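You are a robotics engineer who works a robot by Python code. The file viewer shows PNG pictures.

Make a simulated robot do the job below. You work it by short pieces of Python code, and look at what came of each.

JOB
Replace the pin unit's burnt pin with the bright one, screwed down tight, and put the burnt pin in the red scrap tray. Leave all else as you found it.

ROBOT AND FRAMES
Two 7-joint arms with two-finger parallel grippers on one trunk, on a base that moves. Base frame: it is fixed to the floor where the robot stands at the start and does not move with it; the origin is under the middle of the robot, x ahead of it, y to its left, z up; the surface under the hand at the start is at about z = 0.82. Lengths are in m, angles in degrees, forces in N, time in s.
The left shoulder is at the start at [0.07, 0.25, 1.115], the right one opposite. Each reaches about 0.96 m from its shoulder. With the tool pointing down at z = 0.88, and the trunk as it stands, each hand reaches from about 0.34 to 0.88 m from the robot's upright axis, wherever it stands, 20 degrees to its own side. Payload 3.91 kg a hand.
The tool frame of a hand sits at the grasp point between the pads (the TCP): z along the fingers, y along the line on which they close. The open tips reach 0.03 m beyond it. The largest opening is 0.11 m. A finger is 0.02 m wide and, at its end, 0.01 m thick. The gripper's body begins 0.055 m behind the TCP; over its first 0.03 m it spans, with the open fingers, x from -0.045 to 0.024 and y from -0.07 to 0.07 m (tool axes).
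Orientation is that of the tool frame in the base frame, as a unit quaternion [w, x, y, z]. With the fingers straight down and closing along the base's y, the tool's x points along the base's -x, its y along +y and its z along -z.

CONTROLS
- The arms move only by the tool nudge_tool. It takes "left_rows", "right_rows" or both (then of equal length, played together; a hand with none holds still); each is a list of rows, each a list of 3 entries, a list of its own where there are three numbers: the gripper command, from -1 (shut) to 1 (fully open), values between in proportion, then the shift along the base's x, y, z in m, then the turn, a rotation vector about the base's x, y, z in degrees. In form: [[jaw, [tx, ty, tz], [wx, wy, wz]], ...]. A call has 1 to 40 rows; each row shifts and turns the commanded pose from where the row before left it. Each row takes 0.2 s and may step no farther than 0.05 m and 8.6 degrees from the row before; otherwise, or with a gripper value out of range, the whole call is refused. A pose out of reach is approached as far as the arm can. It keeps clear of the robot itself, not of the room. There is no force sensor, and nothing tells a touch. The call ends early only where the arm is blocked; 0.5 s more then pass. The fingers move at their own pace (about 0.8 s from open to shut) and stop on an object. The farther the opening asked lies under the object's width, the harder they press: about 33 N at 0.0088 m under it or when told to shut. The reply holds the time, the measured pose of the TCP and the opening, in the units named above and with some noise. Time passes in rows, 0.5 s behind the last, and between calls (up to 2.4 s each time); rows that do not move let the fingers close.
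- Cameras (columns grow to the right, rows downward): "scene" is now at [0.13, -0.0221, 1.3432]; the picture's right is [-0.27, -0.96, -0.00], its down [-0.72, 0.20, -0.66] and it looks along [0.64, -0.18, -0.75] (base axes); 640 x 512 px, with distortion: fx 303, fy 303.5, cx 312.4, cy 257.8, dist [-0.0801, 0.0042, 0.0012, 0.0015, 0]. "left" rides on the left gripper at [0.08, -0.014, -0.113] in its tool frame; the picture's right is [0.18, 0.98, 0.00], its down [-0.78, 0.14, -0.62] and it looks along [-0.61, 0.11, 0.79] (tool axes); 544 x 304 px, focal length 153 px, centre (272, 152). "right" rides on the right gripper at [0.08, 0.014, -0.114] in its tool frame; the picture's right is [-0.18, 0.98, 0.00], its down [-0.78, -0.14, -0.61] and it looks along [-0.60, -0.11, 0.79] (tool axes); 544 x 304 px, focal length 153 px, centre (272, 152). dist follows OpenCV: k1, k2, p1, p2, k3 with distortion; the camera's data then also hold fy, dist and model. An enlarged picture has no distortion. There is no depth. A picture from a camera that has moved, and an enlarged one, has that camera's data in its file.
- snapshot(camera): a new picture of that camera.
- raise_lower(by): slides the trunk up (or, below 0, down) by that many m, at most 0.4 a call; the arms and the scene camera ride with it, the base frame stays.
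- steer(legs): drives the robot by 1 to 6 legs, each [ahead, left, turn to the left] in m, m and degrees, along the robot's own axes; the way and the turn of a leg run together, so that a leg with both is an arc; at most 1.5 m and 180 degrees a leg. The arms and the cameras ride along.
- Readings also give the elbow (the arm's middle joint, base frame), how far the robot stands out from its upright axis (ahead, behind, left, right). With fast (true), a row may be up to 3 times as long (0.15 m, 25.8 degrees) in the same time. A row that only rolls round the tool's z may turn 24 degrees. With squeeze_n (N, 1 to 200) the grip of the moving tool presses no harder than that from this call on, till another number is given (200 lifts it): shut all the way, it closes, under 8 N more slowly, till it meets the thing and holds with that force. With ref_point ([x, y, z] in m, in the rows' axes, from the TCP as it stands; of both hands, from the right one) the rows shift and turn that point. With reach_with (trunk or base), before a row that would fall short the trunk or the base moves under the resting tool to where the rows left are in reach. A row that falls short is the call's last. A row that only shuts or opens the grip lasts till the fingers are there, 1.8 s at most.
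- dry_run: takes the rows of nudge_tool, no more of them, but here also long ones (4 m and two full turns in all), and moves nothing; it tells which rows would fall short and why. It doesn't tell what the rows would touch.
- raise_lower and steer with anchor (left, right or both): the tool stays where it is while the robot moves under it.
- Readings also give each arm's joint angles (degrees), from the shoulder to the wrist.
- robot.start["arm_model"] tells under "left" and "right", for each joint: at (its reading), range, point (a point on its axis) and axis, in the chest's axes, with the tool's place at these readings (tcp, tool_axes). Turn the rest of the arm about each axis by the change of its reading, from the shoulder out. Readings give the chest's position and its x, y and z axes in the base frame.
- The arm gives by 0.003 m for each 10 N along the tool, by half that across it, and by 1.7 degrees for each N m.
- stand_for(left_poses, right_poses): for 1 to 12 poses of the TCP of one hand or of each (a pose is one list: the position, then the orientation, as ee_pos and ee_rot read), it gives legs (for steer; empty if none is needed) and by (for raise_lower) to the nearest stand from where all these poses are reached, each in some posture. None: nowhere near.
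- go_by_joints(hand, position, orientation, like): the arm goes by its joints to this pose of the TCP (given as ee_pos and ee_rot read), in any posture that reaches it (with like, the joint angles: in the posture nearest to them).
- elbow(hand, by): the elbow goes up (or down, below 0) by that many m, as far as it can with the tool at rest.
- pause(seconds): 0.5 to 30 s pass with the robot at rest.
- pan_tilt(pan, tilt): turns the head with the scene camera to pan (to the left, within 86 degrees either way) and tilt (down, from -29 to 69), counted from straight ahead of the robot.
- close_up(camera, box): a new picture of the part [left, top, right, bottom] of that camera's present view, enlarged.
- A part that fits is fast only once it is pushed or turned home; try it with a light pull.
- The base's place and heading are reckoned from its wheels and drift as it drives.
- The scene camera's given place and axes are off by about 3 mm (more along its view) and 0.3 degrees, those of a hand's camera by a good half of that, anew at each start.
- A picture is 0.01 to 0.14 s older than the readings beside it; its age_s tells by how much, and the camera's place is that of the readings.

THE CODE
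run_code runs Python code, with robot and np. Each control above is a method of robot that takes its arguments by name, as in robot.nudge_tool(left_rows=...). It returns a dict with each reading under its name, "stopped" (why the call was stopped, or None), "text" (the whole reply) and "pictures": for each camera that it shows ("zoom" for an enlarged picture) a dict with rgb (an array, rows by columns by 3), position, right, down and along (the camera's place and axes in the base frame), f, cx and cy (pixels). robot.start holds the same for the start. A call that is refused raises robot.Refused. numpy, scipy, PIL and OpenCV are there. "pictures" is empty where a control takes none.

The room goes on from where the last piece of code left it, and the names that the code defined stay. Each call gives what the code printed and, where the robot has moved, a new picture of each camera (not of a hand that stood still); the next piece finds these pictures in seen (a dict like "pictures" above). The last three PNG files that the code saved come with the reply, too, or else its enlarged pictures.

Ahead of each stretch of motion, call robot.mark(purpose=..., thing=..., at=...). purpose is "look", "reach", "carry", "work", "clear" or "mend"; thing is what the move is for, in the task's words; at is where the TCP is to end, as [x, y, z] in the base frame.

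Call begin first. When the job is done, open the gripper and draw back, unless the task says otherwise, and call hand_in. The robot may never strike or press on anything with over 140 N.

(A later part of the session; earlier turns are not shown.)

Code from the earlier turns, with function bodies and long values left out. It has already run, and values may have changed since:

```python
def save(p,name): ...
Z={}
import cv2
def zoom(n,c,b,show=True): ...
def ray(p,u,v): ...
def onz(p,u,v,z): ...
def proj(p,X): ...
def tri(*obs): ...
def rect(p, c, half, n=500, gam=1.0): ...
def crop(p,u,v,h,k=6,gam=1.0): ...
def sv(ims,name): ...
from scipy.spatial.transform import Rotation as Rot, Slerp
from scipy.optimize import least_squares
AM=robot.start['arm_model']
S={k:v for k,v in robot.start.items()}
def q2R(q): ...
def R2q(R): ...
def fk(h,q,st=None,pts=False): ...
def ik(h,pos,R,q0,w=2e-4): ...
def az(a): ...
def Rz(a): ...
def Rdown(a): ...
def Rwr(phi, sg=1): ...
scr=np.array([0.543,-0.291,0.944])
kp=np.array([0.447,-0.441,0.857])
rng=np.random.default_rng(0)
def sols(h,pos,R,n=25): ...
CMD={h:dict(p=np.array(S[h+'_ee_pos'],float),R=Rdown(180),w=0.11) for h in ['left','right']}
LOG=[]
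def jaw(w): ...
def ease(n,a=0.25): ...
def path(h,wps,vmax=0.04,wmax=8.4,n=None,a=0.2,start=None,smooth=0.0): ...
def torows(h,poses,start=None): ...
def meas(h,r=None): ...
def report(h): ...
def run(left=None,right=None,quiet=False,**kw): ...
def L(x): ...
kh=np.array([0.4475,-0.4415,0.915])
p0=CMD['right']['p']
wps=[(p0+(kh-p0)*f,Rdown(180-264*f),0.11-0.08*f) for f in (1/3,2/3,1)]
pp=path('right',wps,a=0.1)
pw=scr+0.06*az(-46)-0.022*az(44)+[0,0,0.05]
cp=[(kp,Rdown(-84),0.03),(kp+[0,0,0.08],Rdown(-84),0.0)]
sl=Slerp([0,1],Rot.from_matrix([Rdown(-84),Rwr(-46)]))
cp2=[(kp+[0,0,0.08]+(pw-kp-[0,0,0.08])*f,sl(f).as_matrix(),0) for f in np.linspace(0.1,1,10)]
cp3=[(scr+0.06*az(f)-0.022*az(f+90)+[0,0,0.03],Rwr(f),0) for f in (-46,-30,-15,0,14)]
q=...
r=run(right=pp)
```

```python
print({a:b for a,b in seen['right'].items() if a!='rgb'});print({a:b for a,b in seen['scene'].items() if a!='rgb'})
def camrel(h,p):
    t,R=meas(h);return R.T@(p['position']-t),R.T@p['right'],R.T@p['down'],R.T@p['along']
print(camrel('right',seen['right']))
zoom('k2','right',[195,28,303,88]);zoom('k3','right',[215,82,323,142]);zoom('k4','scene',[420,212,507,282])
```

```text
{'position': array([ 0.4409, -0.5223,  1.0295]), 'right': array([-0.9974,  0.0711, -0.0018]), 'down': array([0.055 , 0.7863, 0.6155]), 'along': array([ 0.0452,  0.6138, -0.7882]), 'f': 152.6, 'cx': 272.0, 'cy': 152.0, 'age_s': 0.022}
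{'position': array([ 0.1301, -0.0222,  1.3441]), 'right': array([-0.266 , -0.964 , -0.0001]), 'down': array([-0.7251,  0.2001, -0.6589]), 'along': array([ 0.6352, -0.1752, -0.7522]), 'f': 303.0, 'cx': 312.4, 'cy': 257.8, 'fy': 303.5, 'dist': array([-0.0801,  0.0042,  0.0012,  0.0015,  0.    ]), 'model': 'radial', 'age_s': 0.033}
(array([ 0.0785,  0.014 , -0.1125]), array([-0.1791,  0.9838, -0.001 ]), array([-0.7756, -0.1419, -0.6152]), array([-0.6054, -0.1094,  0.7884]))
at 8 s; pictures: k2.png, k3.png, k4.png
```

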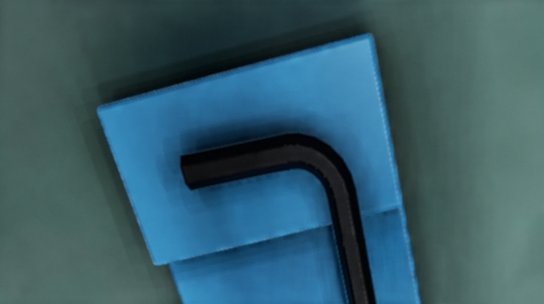

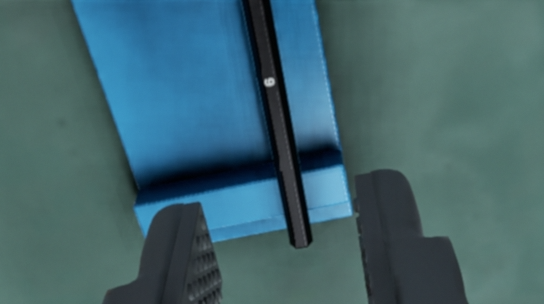

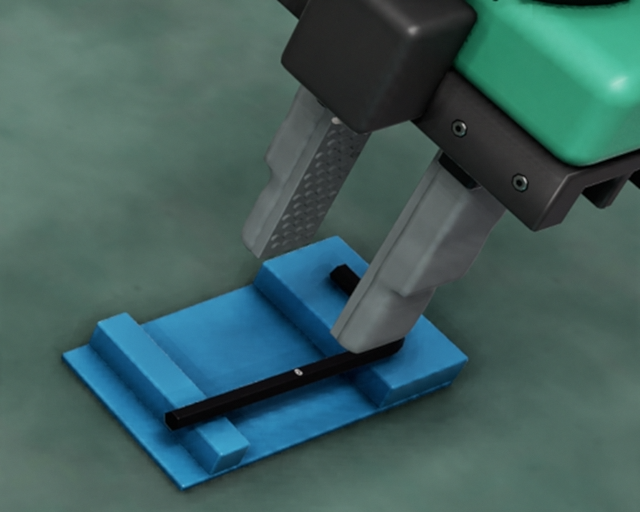

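```python
CAMOF={}
for n in ['board','unit','spare','holder','tray','head','fingL','fingR','keyend','k4']: CAMOF[n]='scene'
for n in ['unitL','spareL']: CAMOF[n]='left'
for n in ['unitR','keyR','spareR','scrR','k2','k3','board_r']: CAMOF[n]='right'
OBS={
'six':[('keyR',270,125),('k3',269,82),('holder',357,283),('k4',298,372)],
'hNR':[('holder',570,267),('keyR',121,136),('k2',373,33),('k4',469,360)],
'hFR':[('holder',405,113),('keyR',197,272),('k2',97,107),('k4',337,236)],
'hFL':[('holder',314,146),('keyR',266,244),('k2',155,266),('k4',263,262)],
'nNL':[('holder',256,390),('keyR',324,57),('k3',352,214),('k4',220,457)],
'scr':[('head',388,213),('unitR',211,264),('unitL',84,202)],
'oldtip':[('head',244,69),('unitL',54,243)],
'bFL':[('head',153,441),('unitL',221,151)],
'bBL':[('head',26,277),('unitL',286,257)],
'bFR':[('head',534,321),('unitL',31,141),('unitR',162,221)],
'bBR':[('head',394,168),('unitR',180,295)],
'boFL':[('unit',220,435),('unitL',403,86),('unitR',318,71)],
'boFR':[('unit',454,353),('unitL',170,73),('unitR',111,138)],
'newtip':[('spare',269,130),('spareL',239,218),('spareR',445,215)],
'newhole':[('spare',434,212),('spareL',157,169),('spareR',176,213)],
'stFL':[('spare',203,456),('spareL',398,69),('spareR',379,35)],
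'stTFL':[('spare',246,358),('spareL',338,102),('spareR',376,87)],
}
CAL={c:np.zeros(6) for c in ['scene','left','right']}
def corr(p,c,cal=None):
    x=(cal or CAL)[c];B=np.c_[p['right'],p['down'],p['along']]
    U,_,Vt=np.linalg.svd(B);B=U@Vt
    B2=B@Rot.from_rotvec(x[3:]).as_matrix();q=dict(p)
    q['position']=p['position']+B@x[:3];q['right'],q['down'],q['along']=B2.T;return q
def C(n): return corr(Z[n],CAMOF[n])
PTS={}
def BA(verbose=True):
    names=list(OBS);cams=['scene','left','right']
    X0=np.array([tri(*[(C(n),u,v) for n,u,v in OBS[k]])[0] for k in names])
    sig={'scene':np.r_[.003,.003,.005,[np.radians(.3)]*3],'left':np.r_[.0018,.0018,.003,[np.radians(.18)]*3],'right':np.r_[.0018,.0018,.003,[np.radians(.18)]*3]}
    def f(x,det=False):
        cal={c:x[6*i:6*i+6] for i,c in enumerate(cams)};X=x[18:].reshape(-1,3);cc={};res=[];D={}
        for k,P in zip(names,X):
            for n,u,v in OBS[k]:
                if n not in cc: cc[n]=corr(Z[n],CAMOF[n],cal)
                p=cc[n];e=(proj(p,P)-[u,v])*((P-p['position'])@p['along'])/p['f']*1000
                s=np.hypot(0.15,1.0*((P-p['position'])@p['along'])/p['f']*1000)
                res+=list(e/s);D.setdefault(k,[]).append((n,np.round(e,2).tolist()))
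        if det: return D
        return np.r_[res,np.concatenate([cal[c]/sig[c] for c in cams])]
    r=least_squares(f,np.r_[np.concatenate([CAL[c] for c in cams]),X0.ravel()],x_scale=1e-3,loss='soft_l1',f_scale=2)
    sd=np.sqrt(np.diag(np.linalg.inv(r.jac.T@r.jac)))
    for i,c in enumerate(cams):
        CAL[c]=r.x[6*i:6*i+6];print(c,CAL[c][:3]*1000,np.degrees(CAL[c][3:]),'sd',np.round(sd[6*i:6*i+3]*1000,2))
    D=f(r.x,True)
    for i,(k,P) in enumerate(zip(names,r.x[18:].reshape(-1,3))):
        PTS[k]=P
        if verbose: print(k,P,np.round(sd[18+3*i:21+3*i]*1000,1),D[k])
BA()
```

```text
scene [ 6.0975 -0.47    5.1873] [-0.0761  0.115   0.0369] sd [2.38 2.08 2.27]
left [-2.1833 -0.3637 -0.7646] [ 0.059  -0.0631 -0.1435] sd [1.81 1.28 1.71]
right [0.9451 1.3062 1.484 ] [-0.0737 -0.1817  0.0347] sd [0.87 1.25 1.68]
six [ 0.4499 -0.4575  0.841 ] [0.5 0.5 2.2] [('keyR', [-0.11, 0.1]), ('k3', [0.01, 0.04]), ('holder', [0.03, 0.03]), ('k4', [-0.06, 0.03])]
hNR [ 0.4443 -0.519   0.834 ] [0.5 0.7 2.4] [('holder', [0.32, 0.21]), ('keyR', [-0.24, -0.24]), ('k2', [-0.34, 0.15]), ('k4', [-0.12, -0.06])]
hFR [ 0.5032 -0.5111  0.8339] [0.5 0.7 2.5] [('holder', [0.1, -0.03]), ('keyR', [-0.15, -0.02]), ('k2', [-0.0, 0.01]), ('k4', [-0.2, 0.05])]
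hFL [ 0.4985 -0.4795  0.8347] [0.5 0.5 2.4] [('holder', [-0.22, -0.01]), ('keyR', [-1.76, 2.41]), ('k2', [0.31, 0.07]), ('k4', [-0.05, 0.18])]
nNL [ 0.4302 -0.4186  0.8362] [0.5 0.6 2.2] [('holder', [0.33, -0.42]), ('keyR', [11.18, -3.77]), ('k3', [0.09, -0.82]), ('k4', [-0.54, -0.31])]
scr [ 0.5417 -0.2933  0.9467] [0.9 0.7 2.1] [('head', [0.22, 0.1]), ('unitR', [0.74, -0.53]), ('unitL', [-0.02, 1.91])]
oldtip [ 0.5367 -0.2544  0.9925] [1. 1. 2.] [('head', [0.02, -0.1]), ('unitL', [0.16, -0.3])]
bFL [ 0.5108 -0.2352  0.9308] [0.9 0.9 2.1] [('head', [-0.0, 0.01]), ('unitL', [-0.02, 0.02])]
bBL [ 0.5588 -0.228   0.9315] [1.1 1.  2.2] [('head', [-0.03, 0.08]), ('unitL', [-0.23, 0.3])]
bFR [ 0.521  -0.3167  0.9317] [0.9 0.6 2.1] [('head', [-0.08, 0.04]), ('unitL', [-0.02, -0.49]), ('unitR', [-0.13, 0.97])]
bBR [ 0.5687 -0.3094  0.9328] [1.2 0.7 2.2] [('head', [-0.01, -0.01]), ('unitR', [-0.03, -0.06])]
boFL [ 0.486  -0.2064  0.8393] [0.8 1.  2.4] [('unit', [-0.24, 0.29]), ('unitL', [-0.31, -0.1]), ('unitR', [-0.0, 0.46])]
boFR [ 0.5032 -0.3344  0.8396] [0.8 0.7 2.5] [('unit', [0.29, -0.06]), ('unitL', [0.18, -0.11]), ('unitR', [0.26, 0.15])]
newtip [ 0.5062 -0.0284  0.9129] [1.  1.5 2.3] [('spare', [0.02, 0.09]), ('spareL', [0.02, -0.14]), ('spareR', [0.06, 0.28])]
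newhole [ 0.5118 -0.068   0.8588] [0.9 1.4 2.4] [('spare', [0.14, 0.1]), ('spareL', [0.1, -0.1]), ('spareR', [0.13, 0.34])]
stFL [0.4724 0.0067 0.8261] [1.  1.7 2.7] [('spare', [-0.11, -0.25]), ('spareL', [0.11, -0.14]), ('spareR', [-0.2, -0.22])]
stTFL [ 0.4822 -0.0102  0.8519] [1.  1.7 2.5] [('spare', [-0.08, 0.06]), ('spareL', [-0.24, 0.3]), ('spareR', [-0.02, -0.28])]
at 8 s; pictures: none, as the robot has not moved
```

```python
OBS['hFL']=[o for o in OBS['hFL'] if o[0]!='keyR'];OBS['nNL']=[o for o in OBS['nNL'] if o[0]!='keyR'];OBS['scr']=[o for o in OBS['scr'] if o[0]!='unitL']
BA()
def draw(p,lines,k=2,gam=0.7):
    im=cv2.resize((255*(np.asarray(p['rgb'])/255.)**gam).astype('uint8'),None,fx=k,fy=k,interpolation=cv2.INTER_CUBIC)
    for pts,col in lines:
        uv=(np.atleast_2d(proj(p,np.array(pts)))+0.5)*k-0.5
        if len(uv)==1: cv2.circle(im,tuple(int(x*16) for x in uv[0]),32,col,1,cv2.LINE_AA,4)
        else: cv2.polylines(im,[(uv*16).astype('int32')],False,col,1,cv2.LINE_AA,4)
    return im
def fingers(h,pose=None,w=None):
    t,R=pose or meas(h);w=w or S[h+'_grip_width']
    return [([t+R@np.array([x,s*w/2,z]) for x,z in [(.01,-.03),(.01,.03),(-.01,.03),(-.01,-.03)]],(255,0,0)) for s in (1,-1)]
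sv([draw(C('k3'),fingers('right'))],'a.png');sv([draw(C('k4'),fingers('right'))],'b.png')
ck=np.array([0.465,-0.457,PTS['six'][2]])
sv([rect(C('k2'),ck,0.07,700,0.6),rect(C('k3'),ck,0.07,700,0.6)],'c.png')
```

```text
scene [3.3415 0.8992 4.5405] [0.0064 0.2341 0.0486] sd [2.18 2.07 2.14]
left [-0.8051 -0.4085 -0.9285] [-0.0065 -0.0351 -0.0936] sd [1.57 1.28 1.71]
right [0.5155 1.6891 1.2039] [-0.0289 -0.0575  0.058 ] sd [0.81 1.27 1.67]
six [ 0.45   -0.4571  0.8402] [0.4 0.5 2.2] [('keyR', [0.08, -0.04]), ('k3', [-0.06, 0.01]), ('holder', [0.07, 0.02]), ('k4', [-0.01, 0.01])]
hNR [ 0.4445 -0.519   0.833 ] [0.5 0.6 2.4] [('holder', [0.33, 0.2]), ('keyR', [-0.27, -0.36]), ('k2', [-0.42, 0.17]), ('k4', [-0.11, -0.06])]
hFR [ 0.5035 -0.511   0.8331] [0.5 0.6 2.5] [('holder', [0.05, -0.07]), ('keyR', [-0.2, -0.02]), ('k2', [0.05, -0.01]), ('k4', [-0.25, 0.01])]
hFL [ 0.499  -0.4794  0.834 ] [0.5 0.5 2.3] [('holder', [-0.15, -0.19]), ('k2', [0.17, -0.1]), ('k4', [0.02, 0.0])]
nNL [ 0.4298 -0.4175  0.8357] [0.5 0.5 2.1] [('holder', [0.16, -0.16]), ('k3', [0.34, -0.19]), ('k4', [-0.71, -0.05])]
scr [ 0.5438 -0.2931  0.9446] [1.  0.6 2.1] [('head', [0.01, 0.02]), ('unitR', [0.07, 0.13])]
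oldtip [ 0.5365 -0.2528  0.9925] [1. 1. 2.] [('head', [0.02, -0.08]), ('unitL', [0.12, -0.22])]
bFL [ 0.5106 -0.2336  0.9307] [0.9 0.9 2.1] [('head', [-0.01, 0.02]), ('unitL', [-0.06, 0.07])]
bBL [ 0.5587 -0.2265  0.9314] [1.2 0.9 2.2] [('head', [-0.03, 0.09]), ('unitL', [-0.28, 0.37])]
bFR [ 0.5213 -0.3158  0.9311] [0.9 0.6 2.1] [('head', [0.06, 0.08]), ('unitL', [0.03, -0.13]), ('unitR', [0.3, 0.72])]
bBR [ 0.5697 -0.3088  0.9318] [1.1 0.7 2.2] [('head', [-0.0, -0.0]), ('unitR', [-0.01, -0.02])]
boFL [ 0.4862 -0.2053  0.8384] [0.8 0.9 2.3] [('unit', [-0.11, 0.38]), ('unitL', [-0.33, 0.08]), ('unitR', [0.13, 0.4])]
boFR [ 0.5035 -0.3337  0.8386] [0.8 0.7 2.4] [('unit', [0.39, 0.08]), ('unitL', [0.08, 0.16]), ('unitR', [0.4, 0.03])]
newtip [ 0.5062 -0.0268  0.9126] [0.9 1.4 2.2] [('spare', [0.1, 0.01]), ('spareL', [0.11, -0.07]), ('spareR', [0.05, 0.13])]
newhole [ 0.5119 -0.0665  0.8583] [0.9 1.3 2.3] [('spare', [0.18, 0.11]), ('spareL', [0.11, -0.03]), ('spareR', [0.15, 0.27])]
stFL [0.4723 0.0084 0.826 ] [1.  1.6 2.6] [('spare', [-0.16, -0.26]), ('spareL', [0.08, -0.24]), ('spareR', [-0.21, -0.15])]
stTFL [ 0.4822 -0.0085  0.8517] [1.  1.5 2.4] [('spare', [-0.09, 0.05]), ('spareL', [-0.23, 0.27]), ('spareR', [-0.03, -0.28])]
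at 8 s; pictures: a.png, b.png, c.png
```

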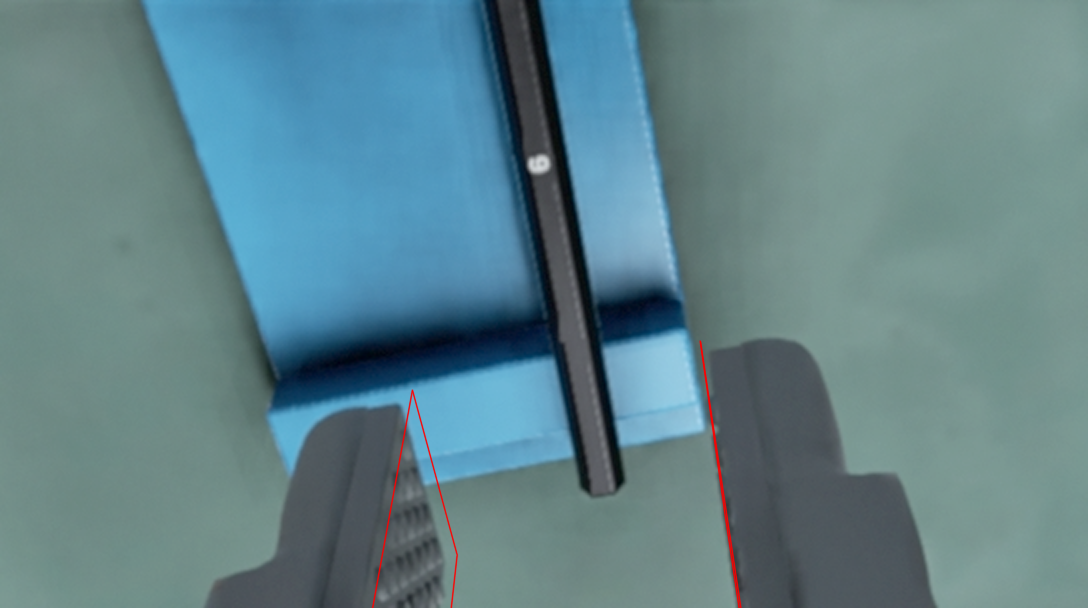

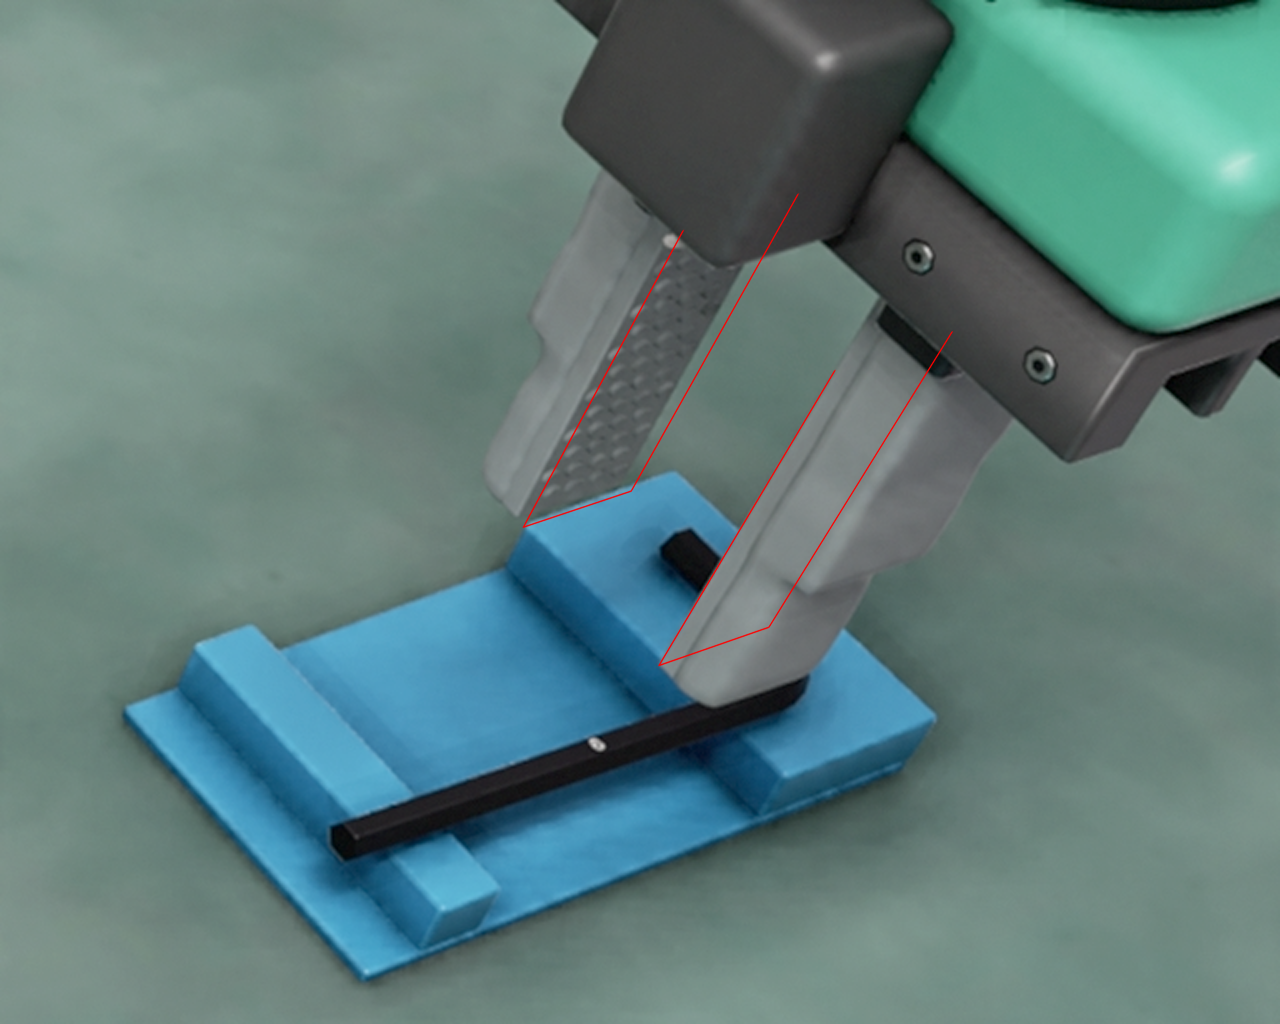

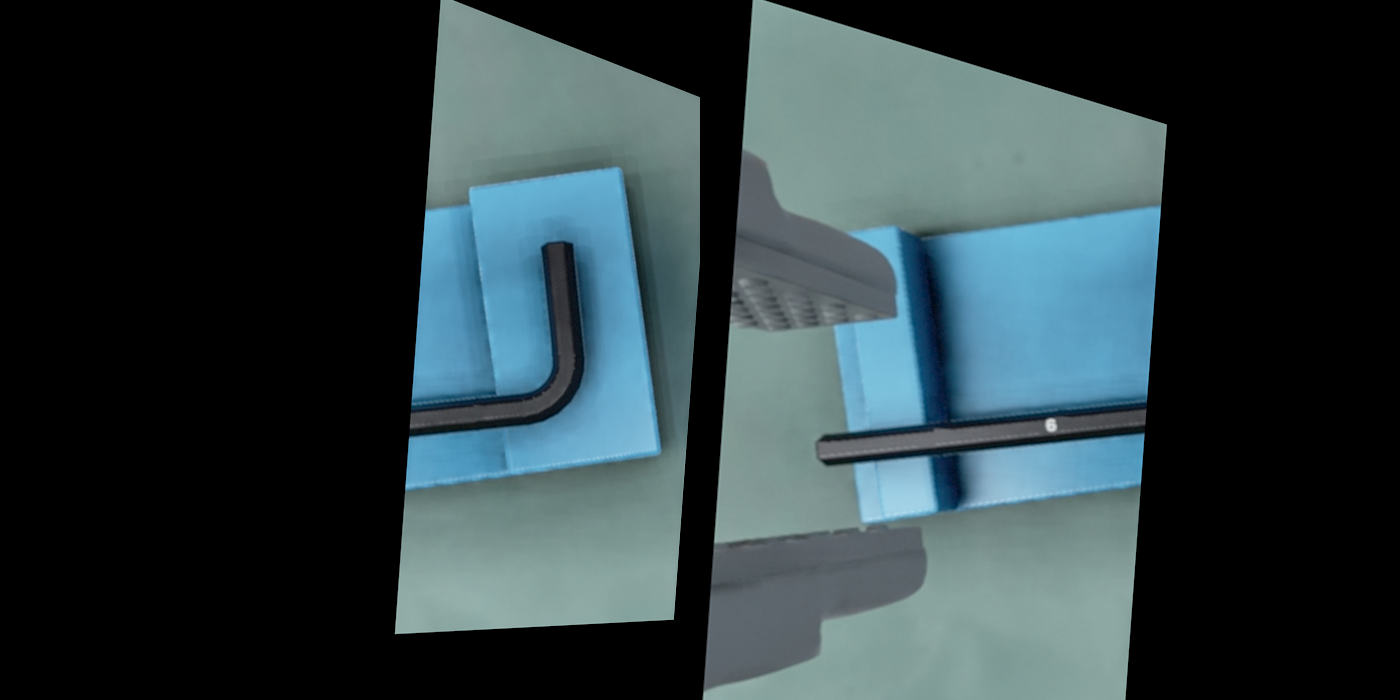

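```python
def rebase(h):
    p,R=meas(h);CMD[h]['p']=p;CMD[h]['R']=R
rebase('right')
kp=np.array([0.4484,-0.4410,0.8582])
robot.mark(purpose='reach',thing='hex key',at=L(kp))
pp=path('right',[(kp+[0,0,0.025],Rdown(-84.3),0.024),(kp,None,0.02)],vmax=0.015,a=0.35)
r=run(right=pp+[(kp,Rdown(-84.3),0.0)])
KEYPICK=dict(cmd=dict(CMD['right']),meas=meas('right'))
zoom('g1','right',[205,25,345,160]);zoom('g2','scene',[420,212,507,282]);CAMOF['g1']='right';CAMOF['g2']='scene'
print(camrel('right',Z['g1']))
```

```text
t 10.2 rows 7 chest [0.0029, -0.0012, 1.115] [-0.0014, -0.0006, -0.0]
right pos [ 0.4482 -0.4392  0.8644] err mm [-0.2  1.8  6.2] deg [0.14 0.49 0.05] w 0.0056 q [-32.0, 133.9, -3.9, 118.7, -66.6, 38.8, 113.2]
(array([ 0.0804,  0.0143, -0.1113]), array([-0.1767,  0.9843, -0.    ]), array([-0.7765, -0.1393, -0.6146]), array([-0.6049, -0.1086,  0.789 ]))
at 10 s; pictures: scene, right, g1.png, g2.png
```

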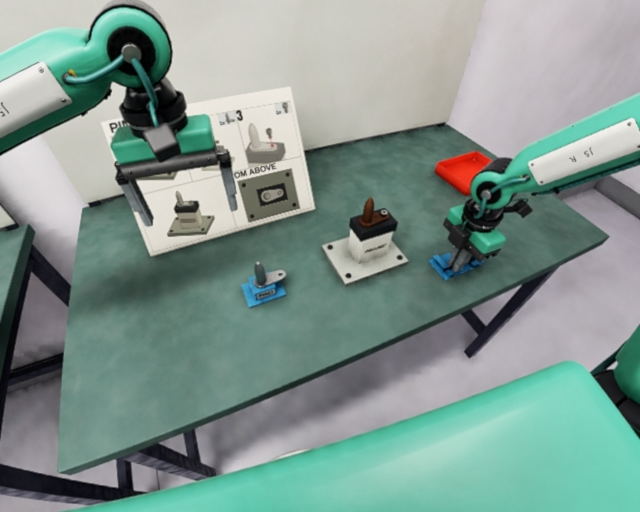

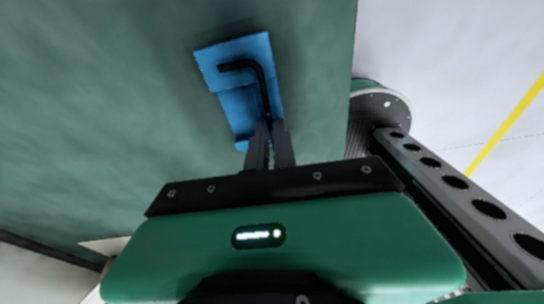

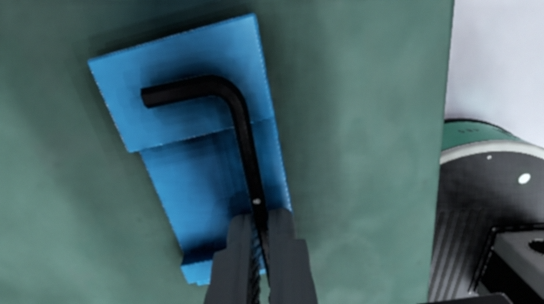

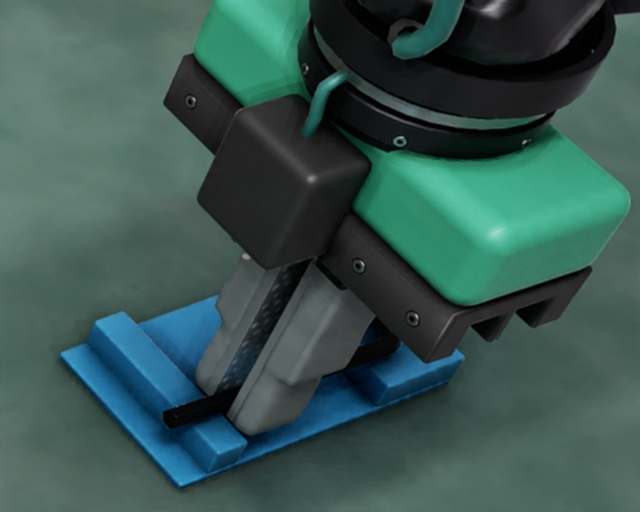

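```python
zoom('g3','scene',[430,245,474,280],False);zoom('g4','right',[225,100,315,150],False);CAMOF['g3']='scene';CAMOF['g4']='right'
sv([draw(C('g3'),fingers('right'),gam=0.6)],'a.png');sv([draw(C('g4'),fingers('right'),gam=0.6)],'b.png')
print(r['text']);print(Z['g1']['position'],Z['g3']['position'],Z['g3']['along'],seen['right']['position'])
```

```text
time_s: 10.2
left_ee_pos: [0.497, 0.0556, 1.0863]
left_ee_rot: [-0.001, 0.0, 1.0, 0.001]
left_grip_width: 0.1102
left_joint angles: [102.7, 26.5, -80.3, 106.2, -74.5, 101.3, -97.7]
left_elbow: [0.4272, 0.4095, 1.1997]
right_ee_pos: [0.4482, -0.4392, 0.8644]
right_ee_rot: [0.002, 0.742, -0.671, -0.004]
right_grip_width: 0.0056
right_joint angles: [-32.0, 133.9, -3.9, 118.7, -66.6, 38.8, 113.2]
right_elbow: [0.2325, -0.5377, 1.3393]
right joints allow a turn about the tool's z of: [70.0, -290.0]
trunk travel left (down, up): [-0.55, 0.39]
robot x, y, heading: [-0.0014, -0.0006, -0.0]
stands out: [0.542, 0.29, 0.48, 0.623]
chest position: [0.0029, -0.0012, 1.115]
chest axes: [[1.0, -0.0003, -0.0019], [0.0003, 1.0, 0.0003], [0.0019, -0.0003, 1.0]]
head pan, tilt: [-15.4, 48.6]
[ 0.443  -0.5209  0.9756] [ 0.128  -0.0213  1.3445] [ 0.6363 -0.1759 -0.7511] [ 0.443  -0.5209  0.9756]
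at 10 s; pictures: a.png, b.png
```

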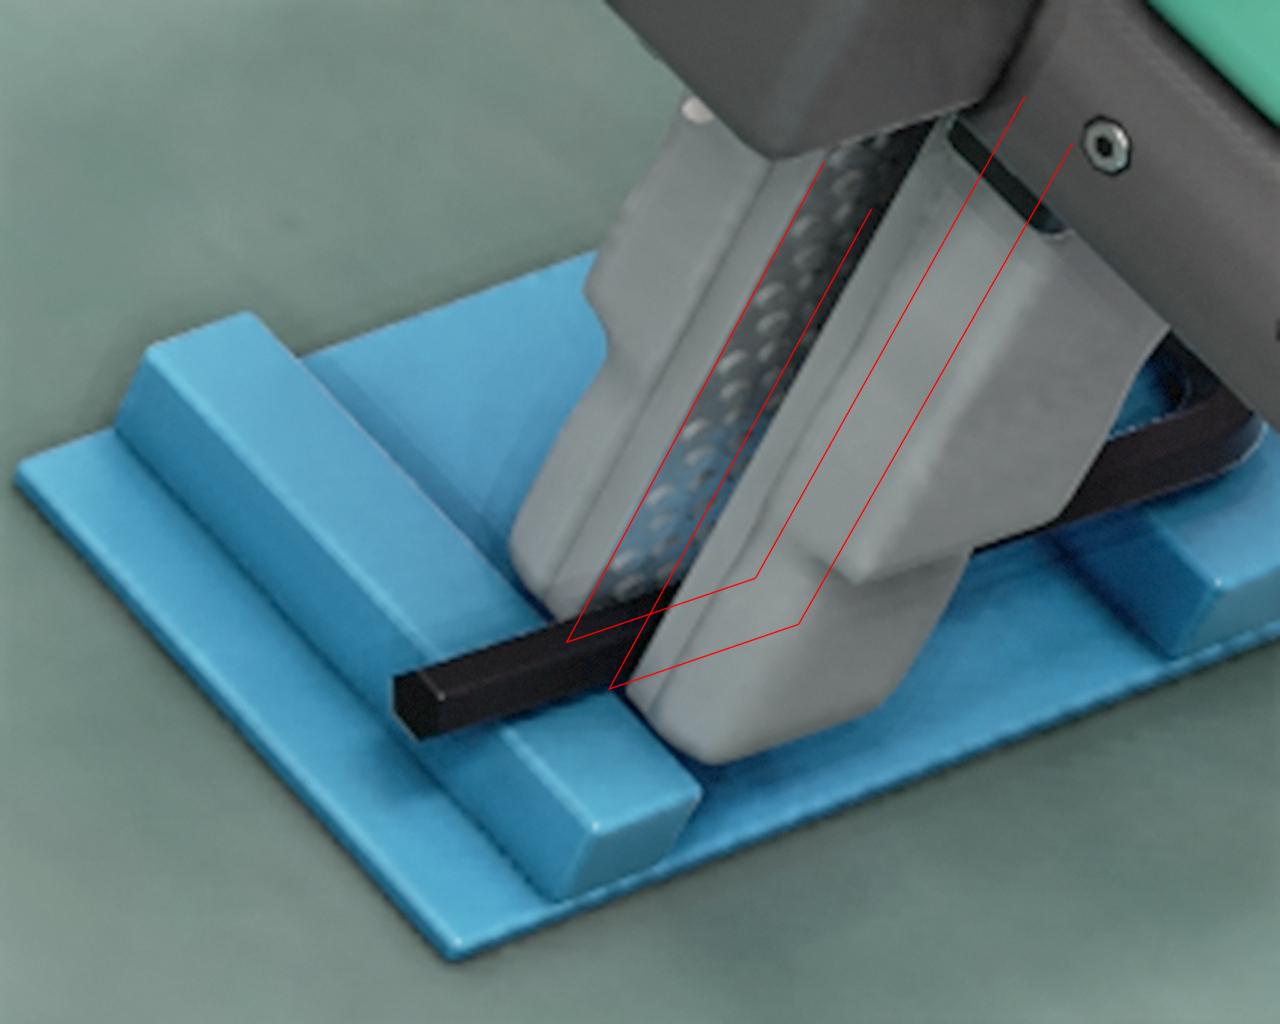

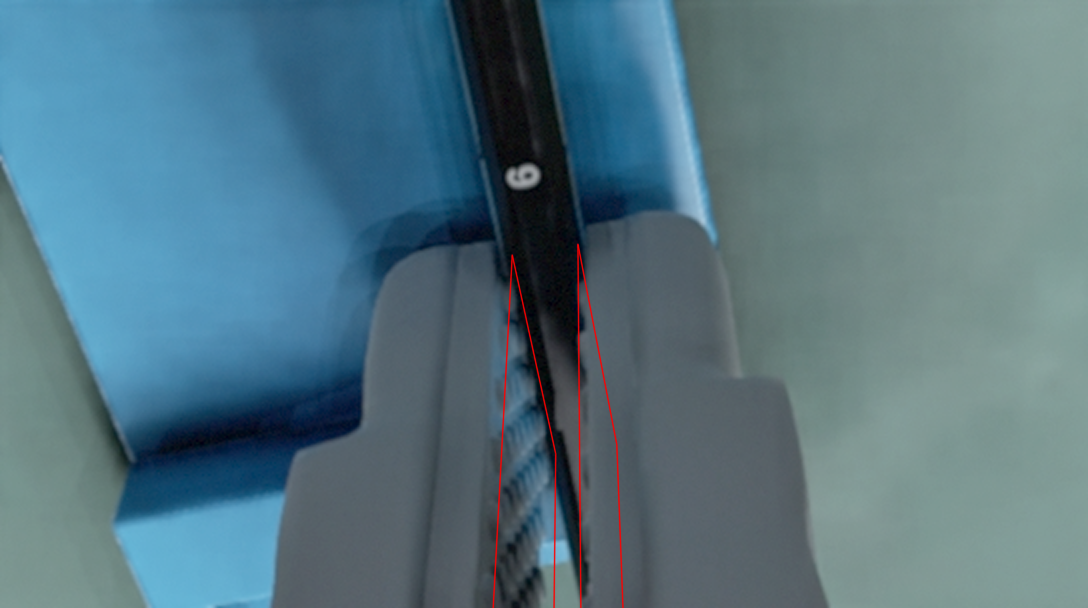

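```python
kp=kp+0.002*az(-84.3)
robot.mark(purpose='mend',thing='hex key',at=L(kp))
R0=CMD['right']['R']
r=run(right=[(kp+[0,0,0.006],R0,0.016),(kp+[0,0,0.005],R0,0.016),(kp+[0,0,0.002],R0,0.016),(kp,R0,0.016)])
print(camrel('right',seen['right']))
```

```text
t 11.5 rows 4 chest [0.0034, -0.001, 1.1158] [-0.0013, -0.0006, -0.0]
right pos [ 0.451  -0.4417  0.8597] err mm [2.4  1.29 1.5 ] deg [ 0.08  0.08 -0.35] w 0.0155 q [-32.5, 134.1, -4.4, 118.8, -67.5, 37.5, 114.2]
(array([ 0.0779,  0.0155, -0.116 ]), array([-0.1698,  0.9855, -0.0072]), array([-0.7764, -0.1382, -0.6149]), array([-0.607 , -0.0988,  0.7887]))
at 11 s; pictures: scene, right
```

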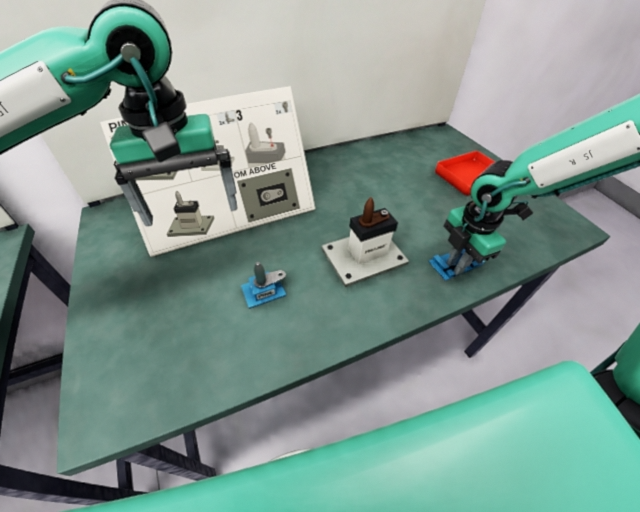

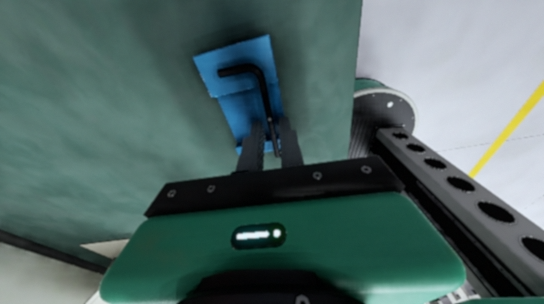

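```python
print(r['text'])
for c,p in r['pictures'].items(): print('r',c,p['position'],p['along'],p['age_s'])
for c,p in seen.items(): print('seen',c,p['position'],p['along'],p['age_s'])
zoom('g5','right',[185,25,345,160],False);zoom('g6','scene',[430,245,474,280],False);CAMOF['g5']='right';CAMOF['g6']='scene'
print(Z['g5']['position'],Z['g6']['position'])
hp=[([PTS[k]],(255,255,0)) for k in ['six','hNR','hFR','hFL','nNL']]
sv([draw(C('g6'),fingers('right')+hp,gam=0.6)],'a.png');sv([draw(C('g5'),fingers('right')+hp,gam=0.6)],'b.png');sv([draw(C('g1'),hp,gam=0.6)],'c.png')
for c,rr in LOG: print(rr['right_ee_pos'],fk('right',rr['right_joint angles'],rr)[0],c['right']['p'])
```

```text
time_s: 11.5
left_ee_pos: [0.4968, 0.0533, 1.0864]
left_ee_rot: [-0.001, 0.0, 1.0, 0.001]
left_grip_width: 0.1102
left_joint angles: [102.8, 26.5, -80.2, 106.4, -74.5, 101.3, -97.5]
left_elbow: [0.4292, 0.4117, 1.2031]
right_ee_pos: [0.451, -0.4417, 0.8597]
right_ee_rot: [0.0, 0.739, -0.673, -0.001]
right_grip_width: 0.0155
right_joint angles: [-32.5, 134.1, -4.4, 118.8, -67.5, 37.5, 114.2]
right_elbow: [0.2378, -0.5356, 1.3369]
right joints allow a turn about the tool's z of: [70.0, -290.0]
trunk travel left (down, up): [-0.55, 0.39]
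robot x, y, heading: [-0.0013, -0.0006, -0.0]
stands out: [0.543, 0.29, 0.48, 0.623]
chest position: [0.0034, -0.001, 1.1158]
chest axes: [[1.0, 0.0, -0.0035], [0.0, 1.0, 0.0011], [0.0035, -0.0011, 1.0]]
head pan, tilt: [-15.4, 48.6]
seen scene [ 0.1302 -0.0222  1.3441] [ 0.6352 -0.1752 -0.7522] 0.046
seen right [ 0.4437 -0.5227  0.9706] [ 0.0515  0.6136 -0.788 ] 0.034
seen left [0.4196 0.0387 1.2007] [ 0.6053  0.1117 -0.7881] 0.038
[ 0.4437 -0.5227  0.9706] [ 0.1302 -0.0222  1.3441]
[0.4466, -0.4427, 0.917] [ 0.4449 -0.4405  0.9194] [ 0.4475 -0.4415  0.915 ]
[0.4482, -0.4392, 0.8644] [ 0.4467 -0.4395  0.8654] [ 0.4484 -0.441   0.8582]
[0.451, -0.4417, 0.8597] [ 0.4465 -0.4407  0.8605] [ 0.4486 -0.443   0.8582]
at 11 s; pictures: a.png, b.png, c.png
```

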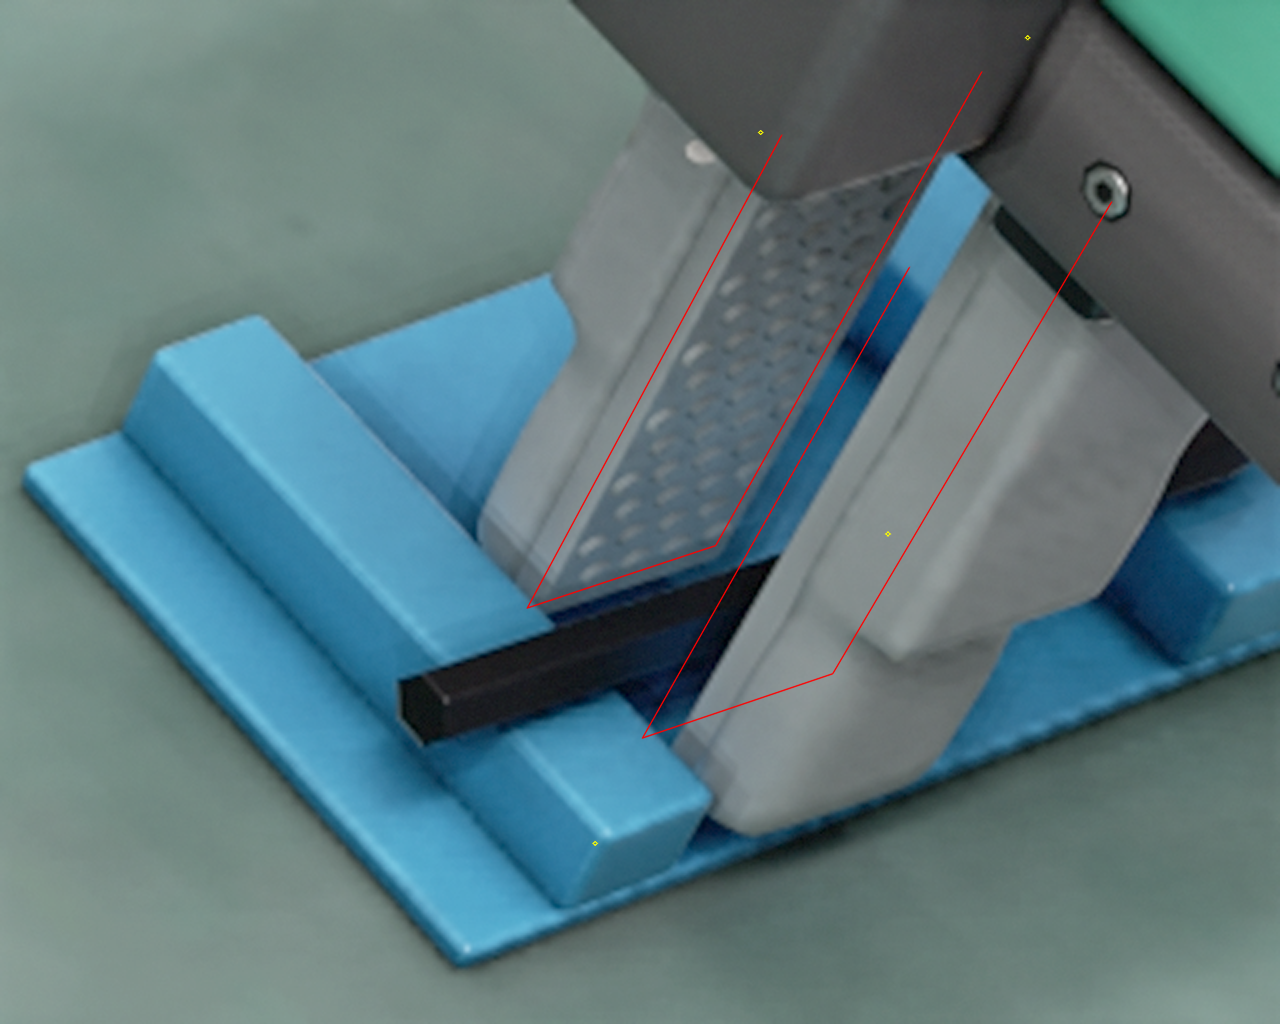

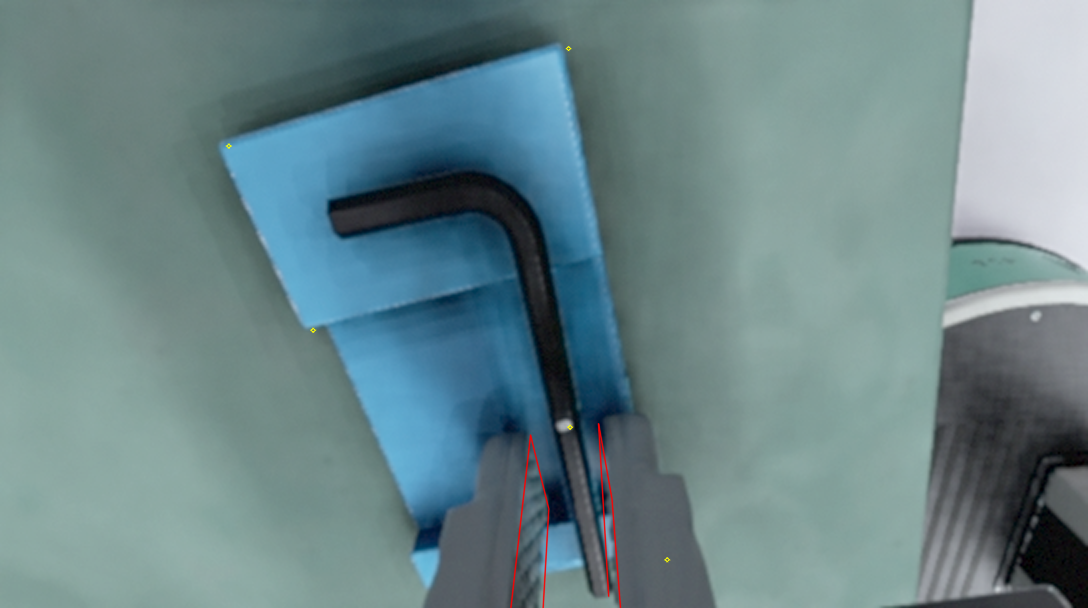

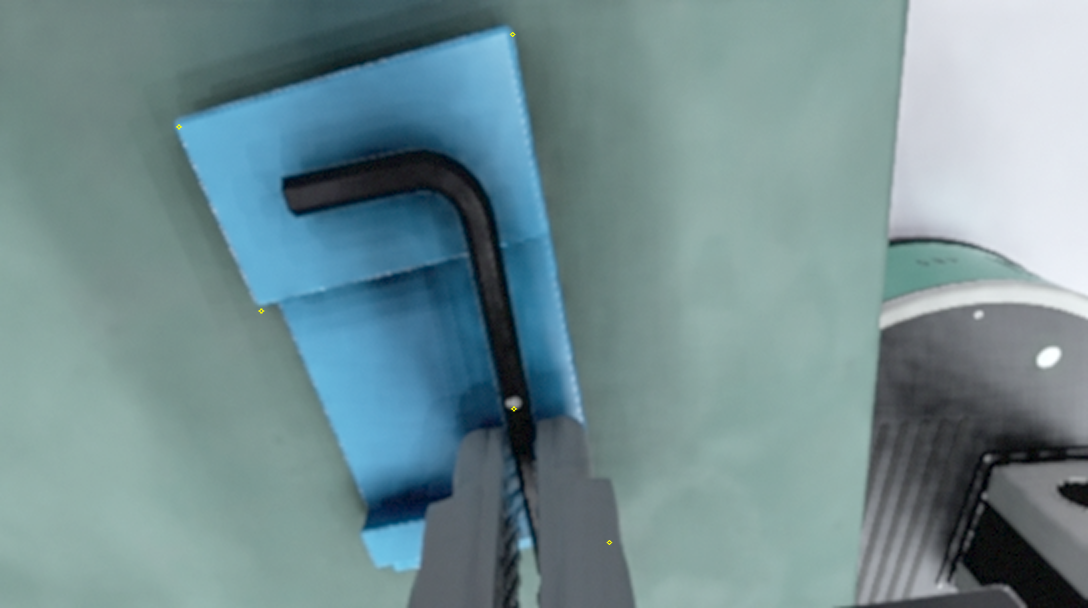

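```python
robot.mark(purpose='reach',thing='hex key',at=L(kp))
r=run(right=[(kp,R0,0.0)])
KEYPICK=dict(cmd=dict(CMD['right']),meas=meas('right'))
def zm(n,c,b,show=False):
    CAMOF[n]=c;return zoom(n,c,b,show)
zm('g7','right',[200,50,300,106]);zm('g8','right',[215,90,315,146]);zm('g9','right',[185,25,345,160])
print(camrel('right',Z['g7']),Z['g7']['position'])
sv([draw(C('g7'),hp,gam=0.6)],'a.png');sv([draw(C('g8'),hp,gam=0.6)],'b.png');sv([draw(C('g9'),hp,gam=0.6)],'c.png')
```

```text
t 12.0 rows 1 chest [0.0034, -0.001, 1.1158] [-0.0013, -0.0006, -0.0]
right pos [ 0.4511 -0.4422  0.8595] err mm [2.5  0.79 1.3 ] deg [ 0.08  0.08 -0.35] w 0.0057 q [-32.5, 133.9, -4.4, 118.7, -67.4, 37.6, 114.0]
(array([ 0.0793,  0.0179, -0.1111]), array([-0.1798,  0.9837, -0.002 ]), array([-0.7748, -0.1429, -0.6159]), array([-0.6063, -0.1092,  0.7878])) [ 0.4408 -0.523   0.9705]
at 12 s; pictures: scene, right, a.png, b.png, c.png
```

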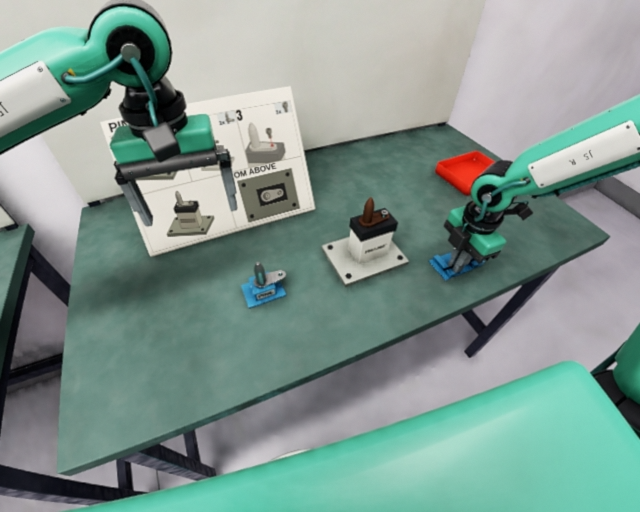

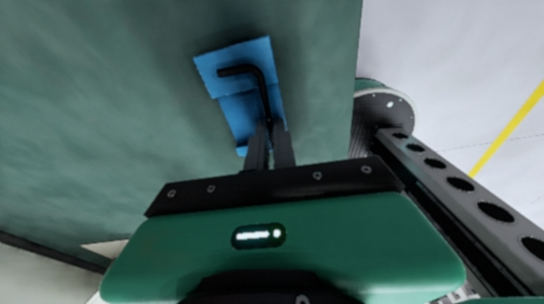

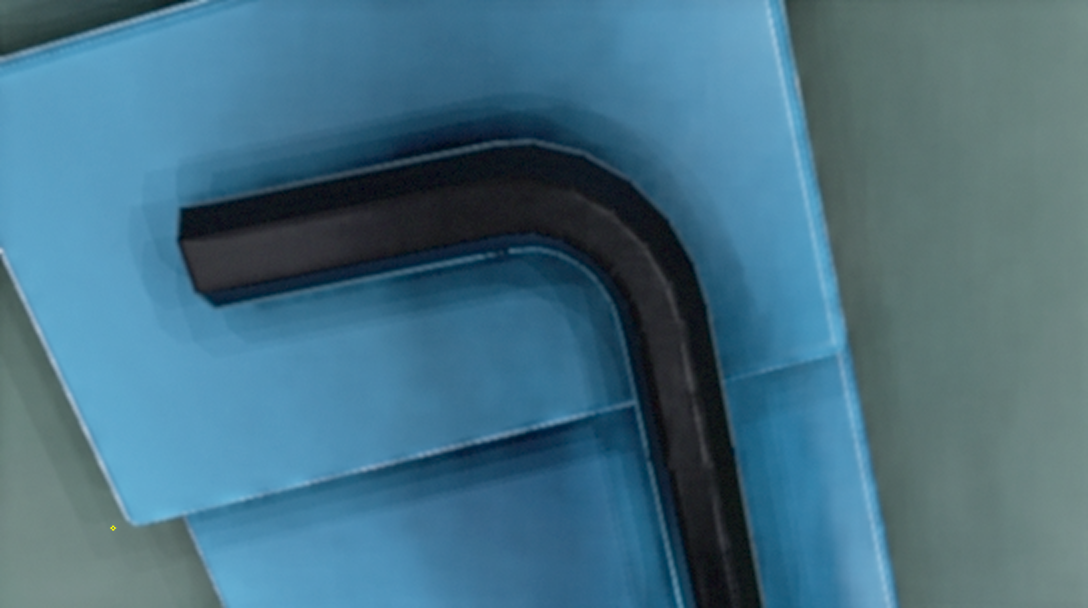

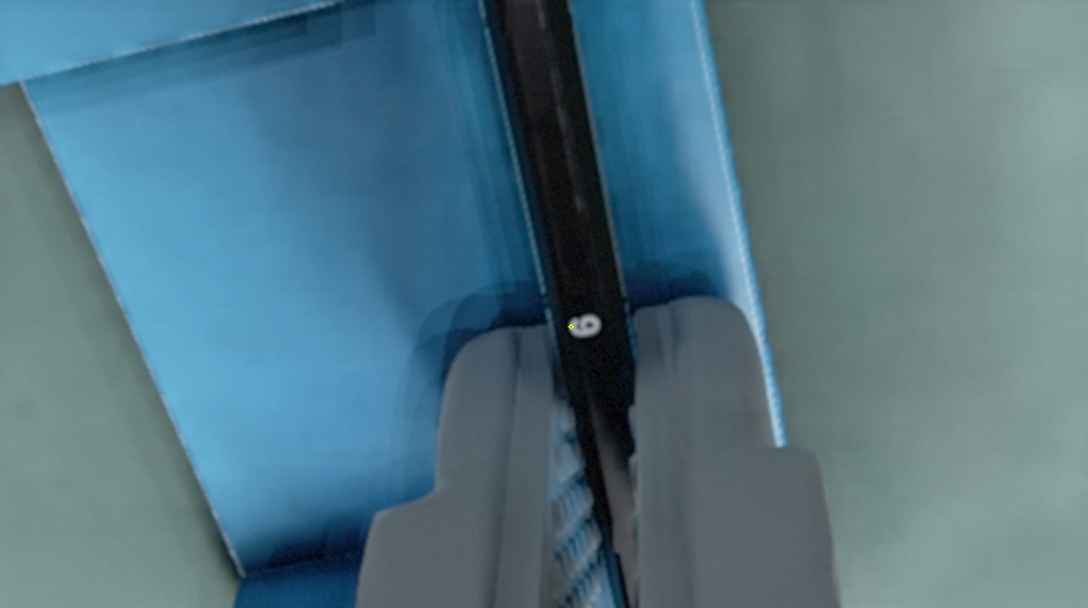

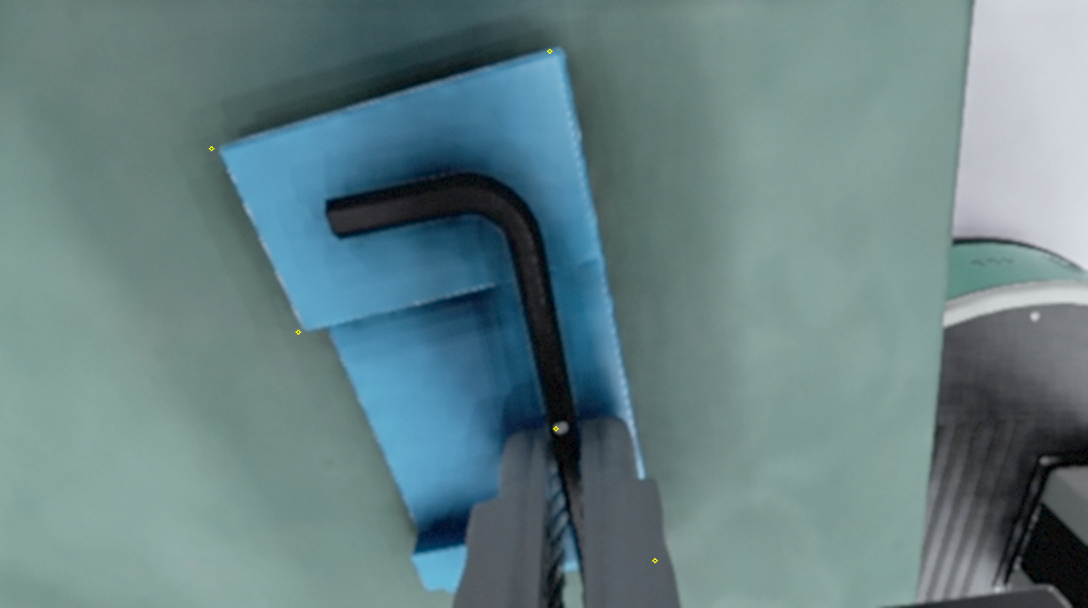

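```python
scr=np.array([0.5438,-0.2931,0.9446]);pin=np.array([0.5375,-0.2532])
KT=np.array([0.0589,-0.0324,0.0215]) # key tip in tool
def boxpts(x,y,z,n=5):
    g=np.meshgrid(np.linspace(*x,n),np.linspace(*y,n),np.linspace(*z,n));return np.c_[g[0].ravel(),g[1].ravel(),g[2].ravel()]
def handpts(w,key=False):
    P=[boxpts((-.045,.024),(-.07,.07),(-.085,-.055)),boxpts((-.045,.035),(-.07,.07),(-.125,-.085)),boxpts((.06,.115),(-.035,.035),(-.15,-.095)),boxpts((-.05,.05),(-.05,.05),(-.24,-.125)),
       boxpts((-.01,.01),(w/2,w/2+.015),(-.055,.03)),boxpts((-.01,.01),(-w/2-.015,-w/2),(-.055,.03))]
    if key: P+=[np.linspace([-.033,0,.0215],[.062,0,.0215],12),np.linspace([.059,0,.0215],KT,6)]
    return np.vstack(P)
def clear(poses,key=False):
    out=[]
    Ru=Rz(8.4);cb=np.array([0.5401,-0.2712,0.876])
    for p,R,w in poses:
        X=handpts(w,key)@R.T+p
        q=np.abs((X-cb)@Ru)-[.0245,.0415,.056];db=np.linalg.norm(np.maximum(q,0),axis=1)
        dp=np.hypot(np.maximum(np.linalg.norm(X[:,:2]-pin,axis=1)-.01,0),np.maximum(X[:,2]-.993,0))
        out.append([db.min(),dp.min(),X[:,2].min()-.84])
    return np.round(np.array(out)*1000).astype(int)
def keypose(phi,h,c=None):
    R=Rwr(phi);return (scr if c is None else c)+[0,0,h]-R@KT,R
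pw,Rw=keypose(-46,0.008);print(pw)
sl=Slerp([0,1],Rot.from_matrix([R0,Rw]))
wps=[(kp+[0,0,0.045],R0,0),(kp+[0.02,0.005,0.12],sl(0.2).as_matrix(),0),(pw+[-0.015,-0.035,0.05],sl(0.75).as_matrix(),0),(pw+[0,0,0.02],Rw,0),(pw,Rw,0)]
ppR=path('right',wps,vmax=0.03,a=0.15,smooth=0.8);print(len(ppR));print(clear(ppR,True).T)
print(robot.dry_run(right_rows=torows('right',ppR))['text'])
ql=np.array(S['left_joint angles'],float)
for a in [180,150,120,90,75,60]:
    ql,e=ik('left',scr+[0,0,0.024],Rdown(a),ql);print(a,np.round(ql),round(e,4))
print(onz(corr(robot.start['pictures']['scene'],'scene'),315,208,0.822),onz(corr(robot.start['pictures']['scene'],'scene'),151,255,0.822))
```

```text
[ 0.5692 -0.3504  0.985 ]
23
[[ 76  76  84 104 105 102 100  96  95  93  92  91  89  89  77  68  59  48
   42  41  38  29  21]
 [130 130 132 142 153 151 144 136 129 124 120 114 108 105 101  98  85  69
   55  42  32  28  28]
 [ -3  14  37  57  72  86  93  94  95  98 101 106 111 117 125 133 131 120
  111 102  93  84  75]]
every row is in reach
180 [  95.  -20.  -90.   58.  -85.   87. -102.] 0.2288
150 [  95.  -20.  -90.   58.  -85.   87. -132.] 0.2286
120 [  95.  -20.  -90.   58.  -85.   87. -162.] 0.2284
90 [  98.  -19.  -93.   67.  -90.   83. -169.] 0.6904
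75 [ 105.  -17. -101.   76.  -90.   71. -169.] 1.0614
60 [ 121.  -20. -119.   87.  -90.   43. -169.] 1.3702
[ 0.735  -0.2031  0.822 ] [0.6775 0.2134 0.822 ]
at 12 s; pictures: scene
```

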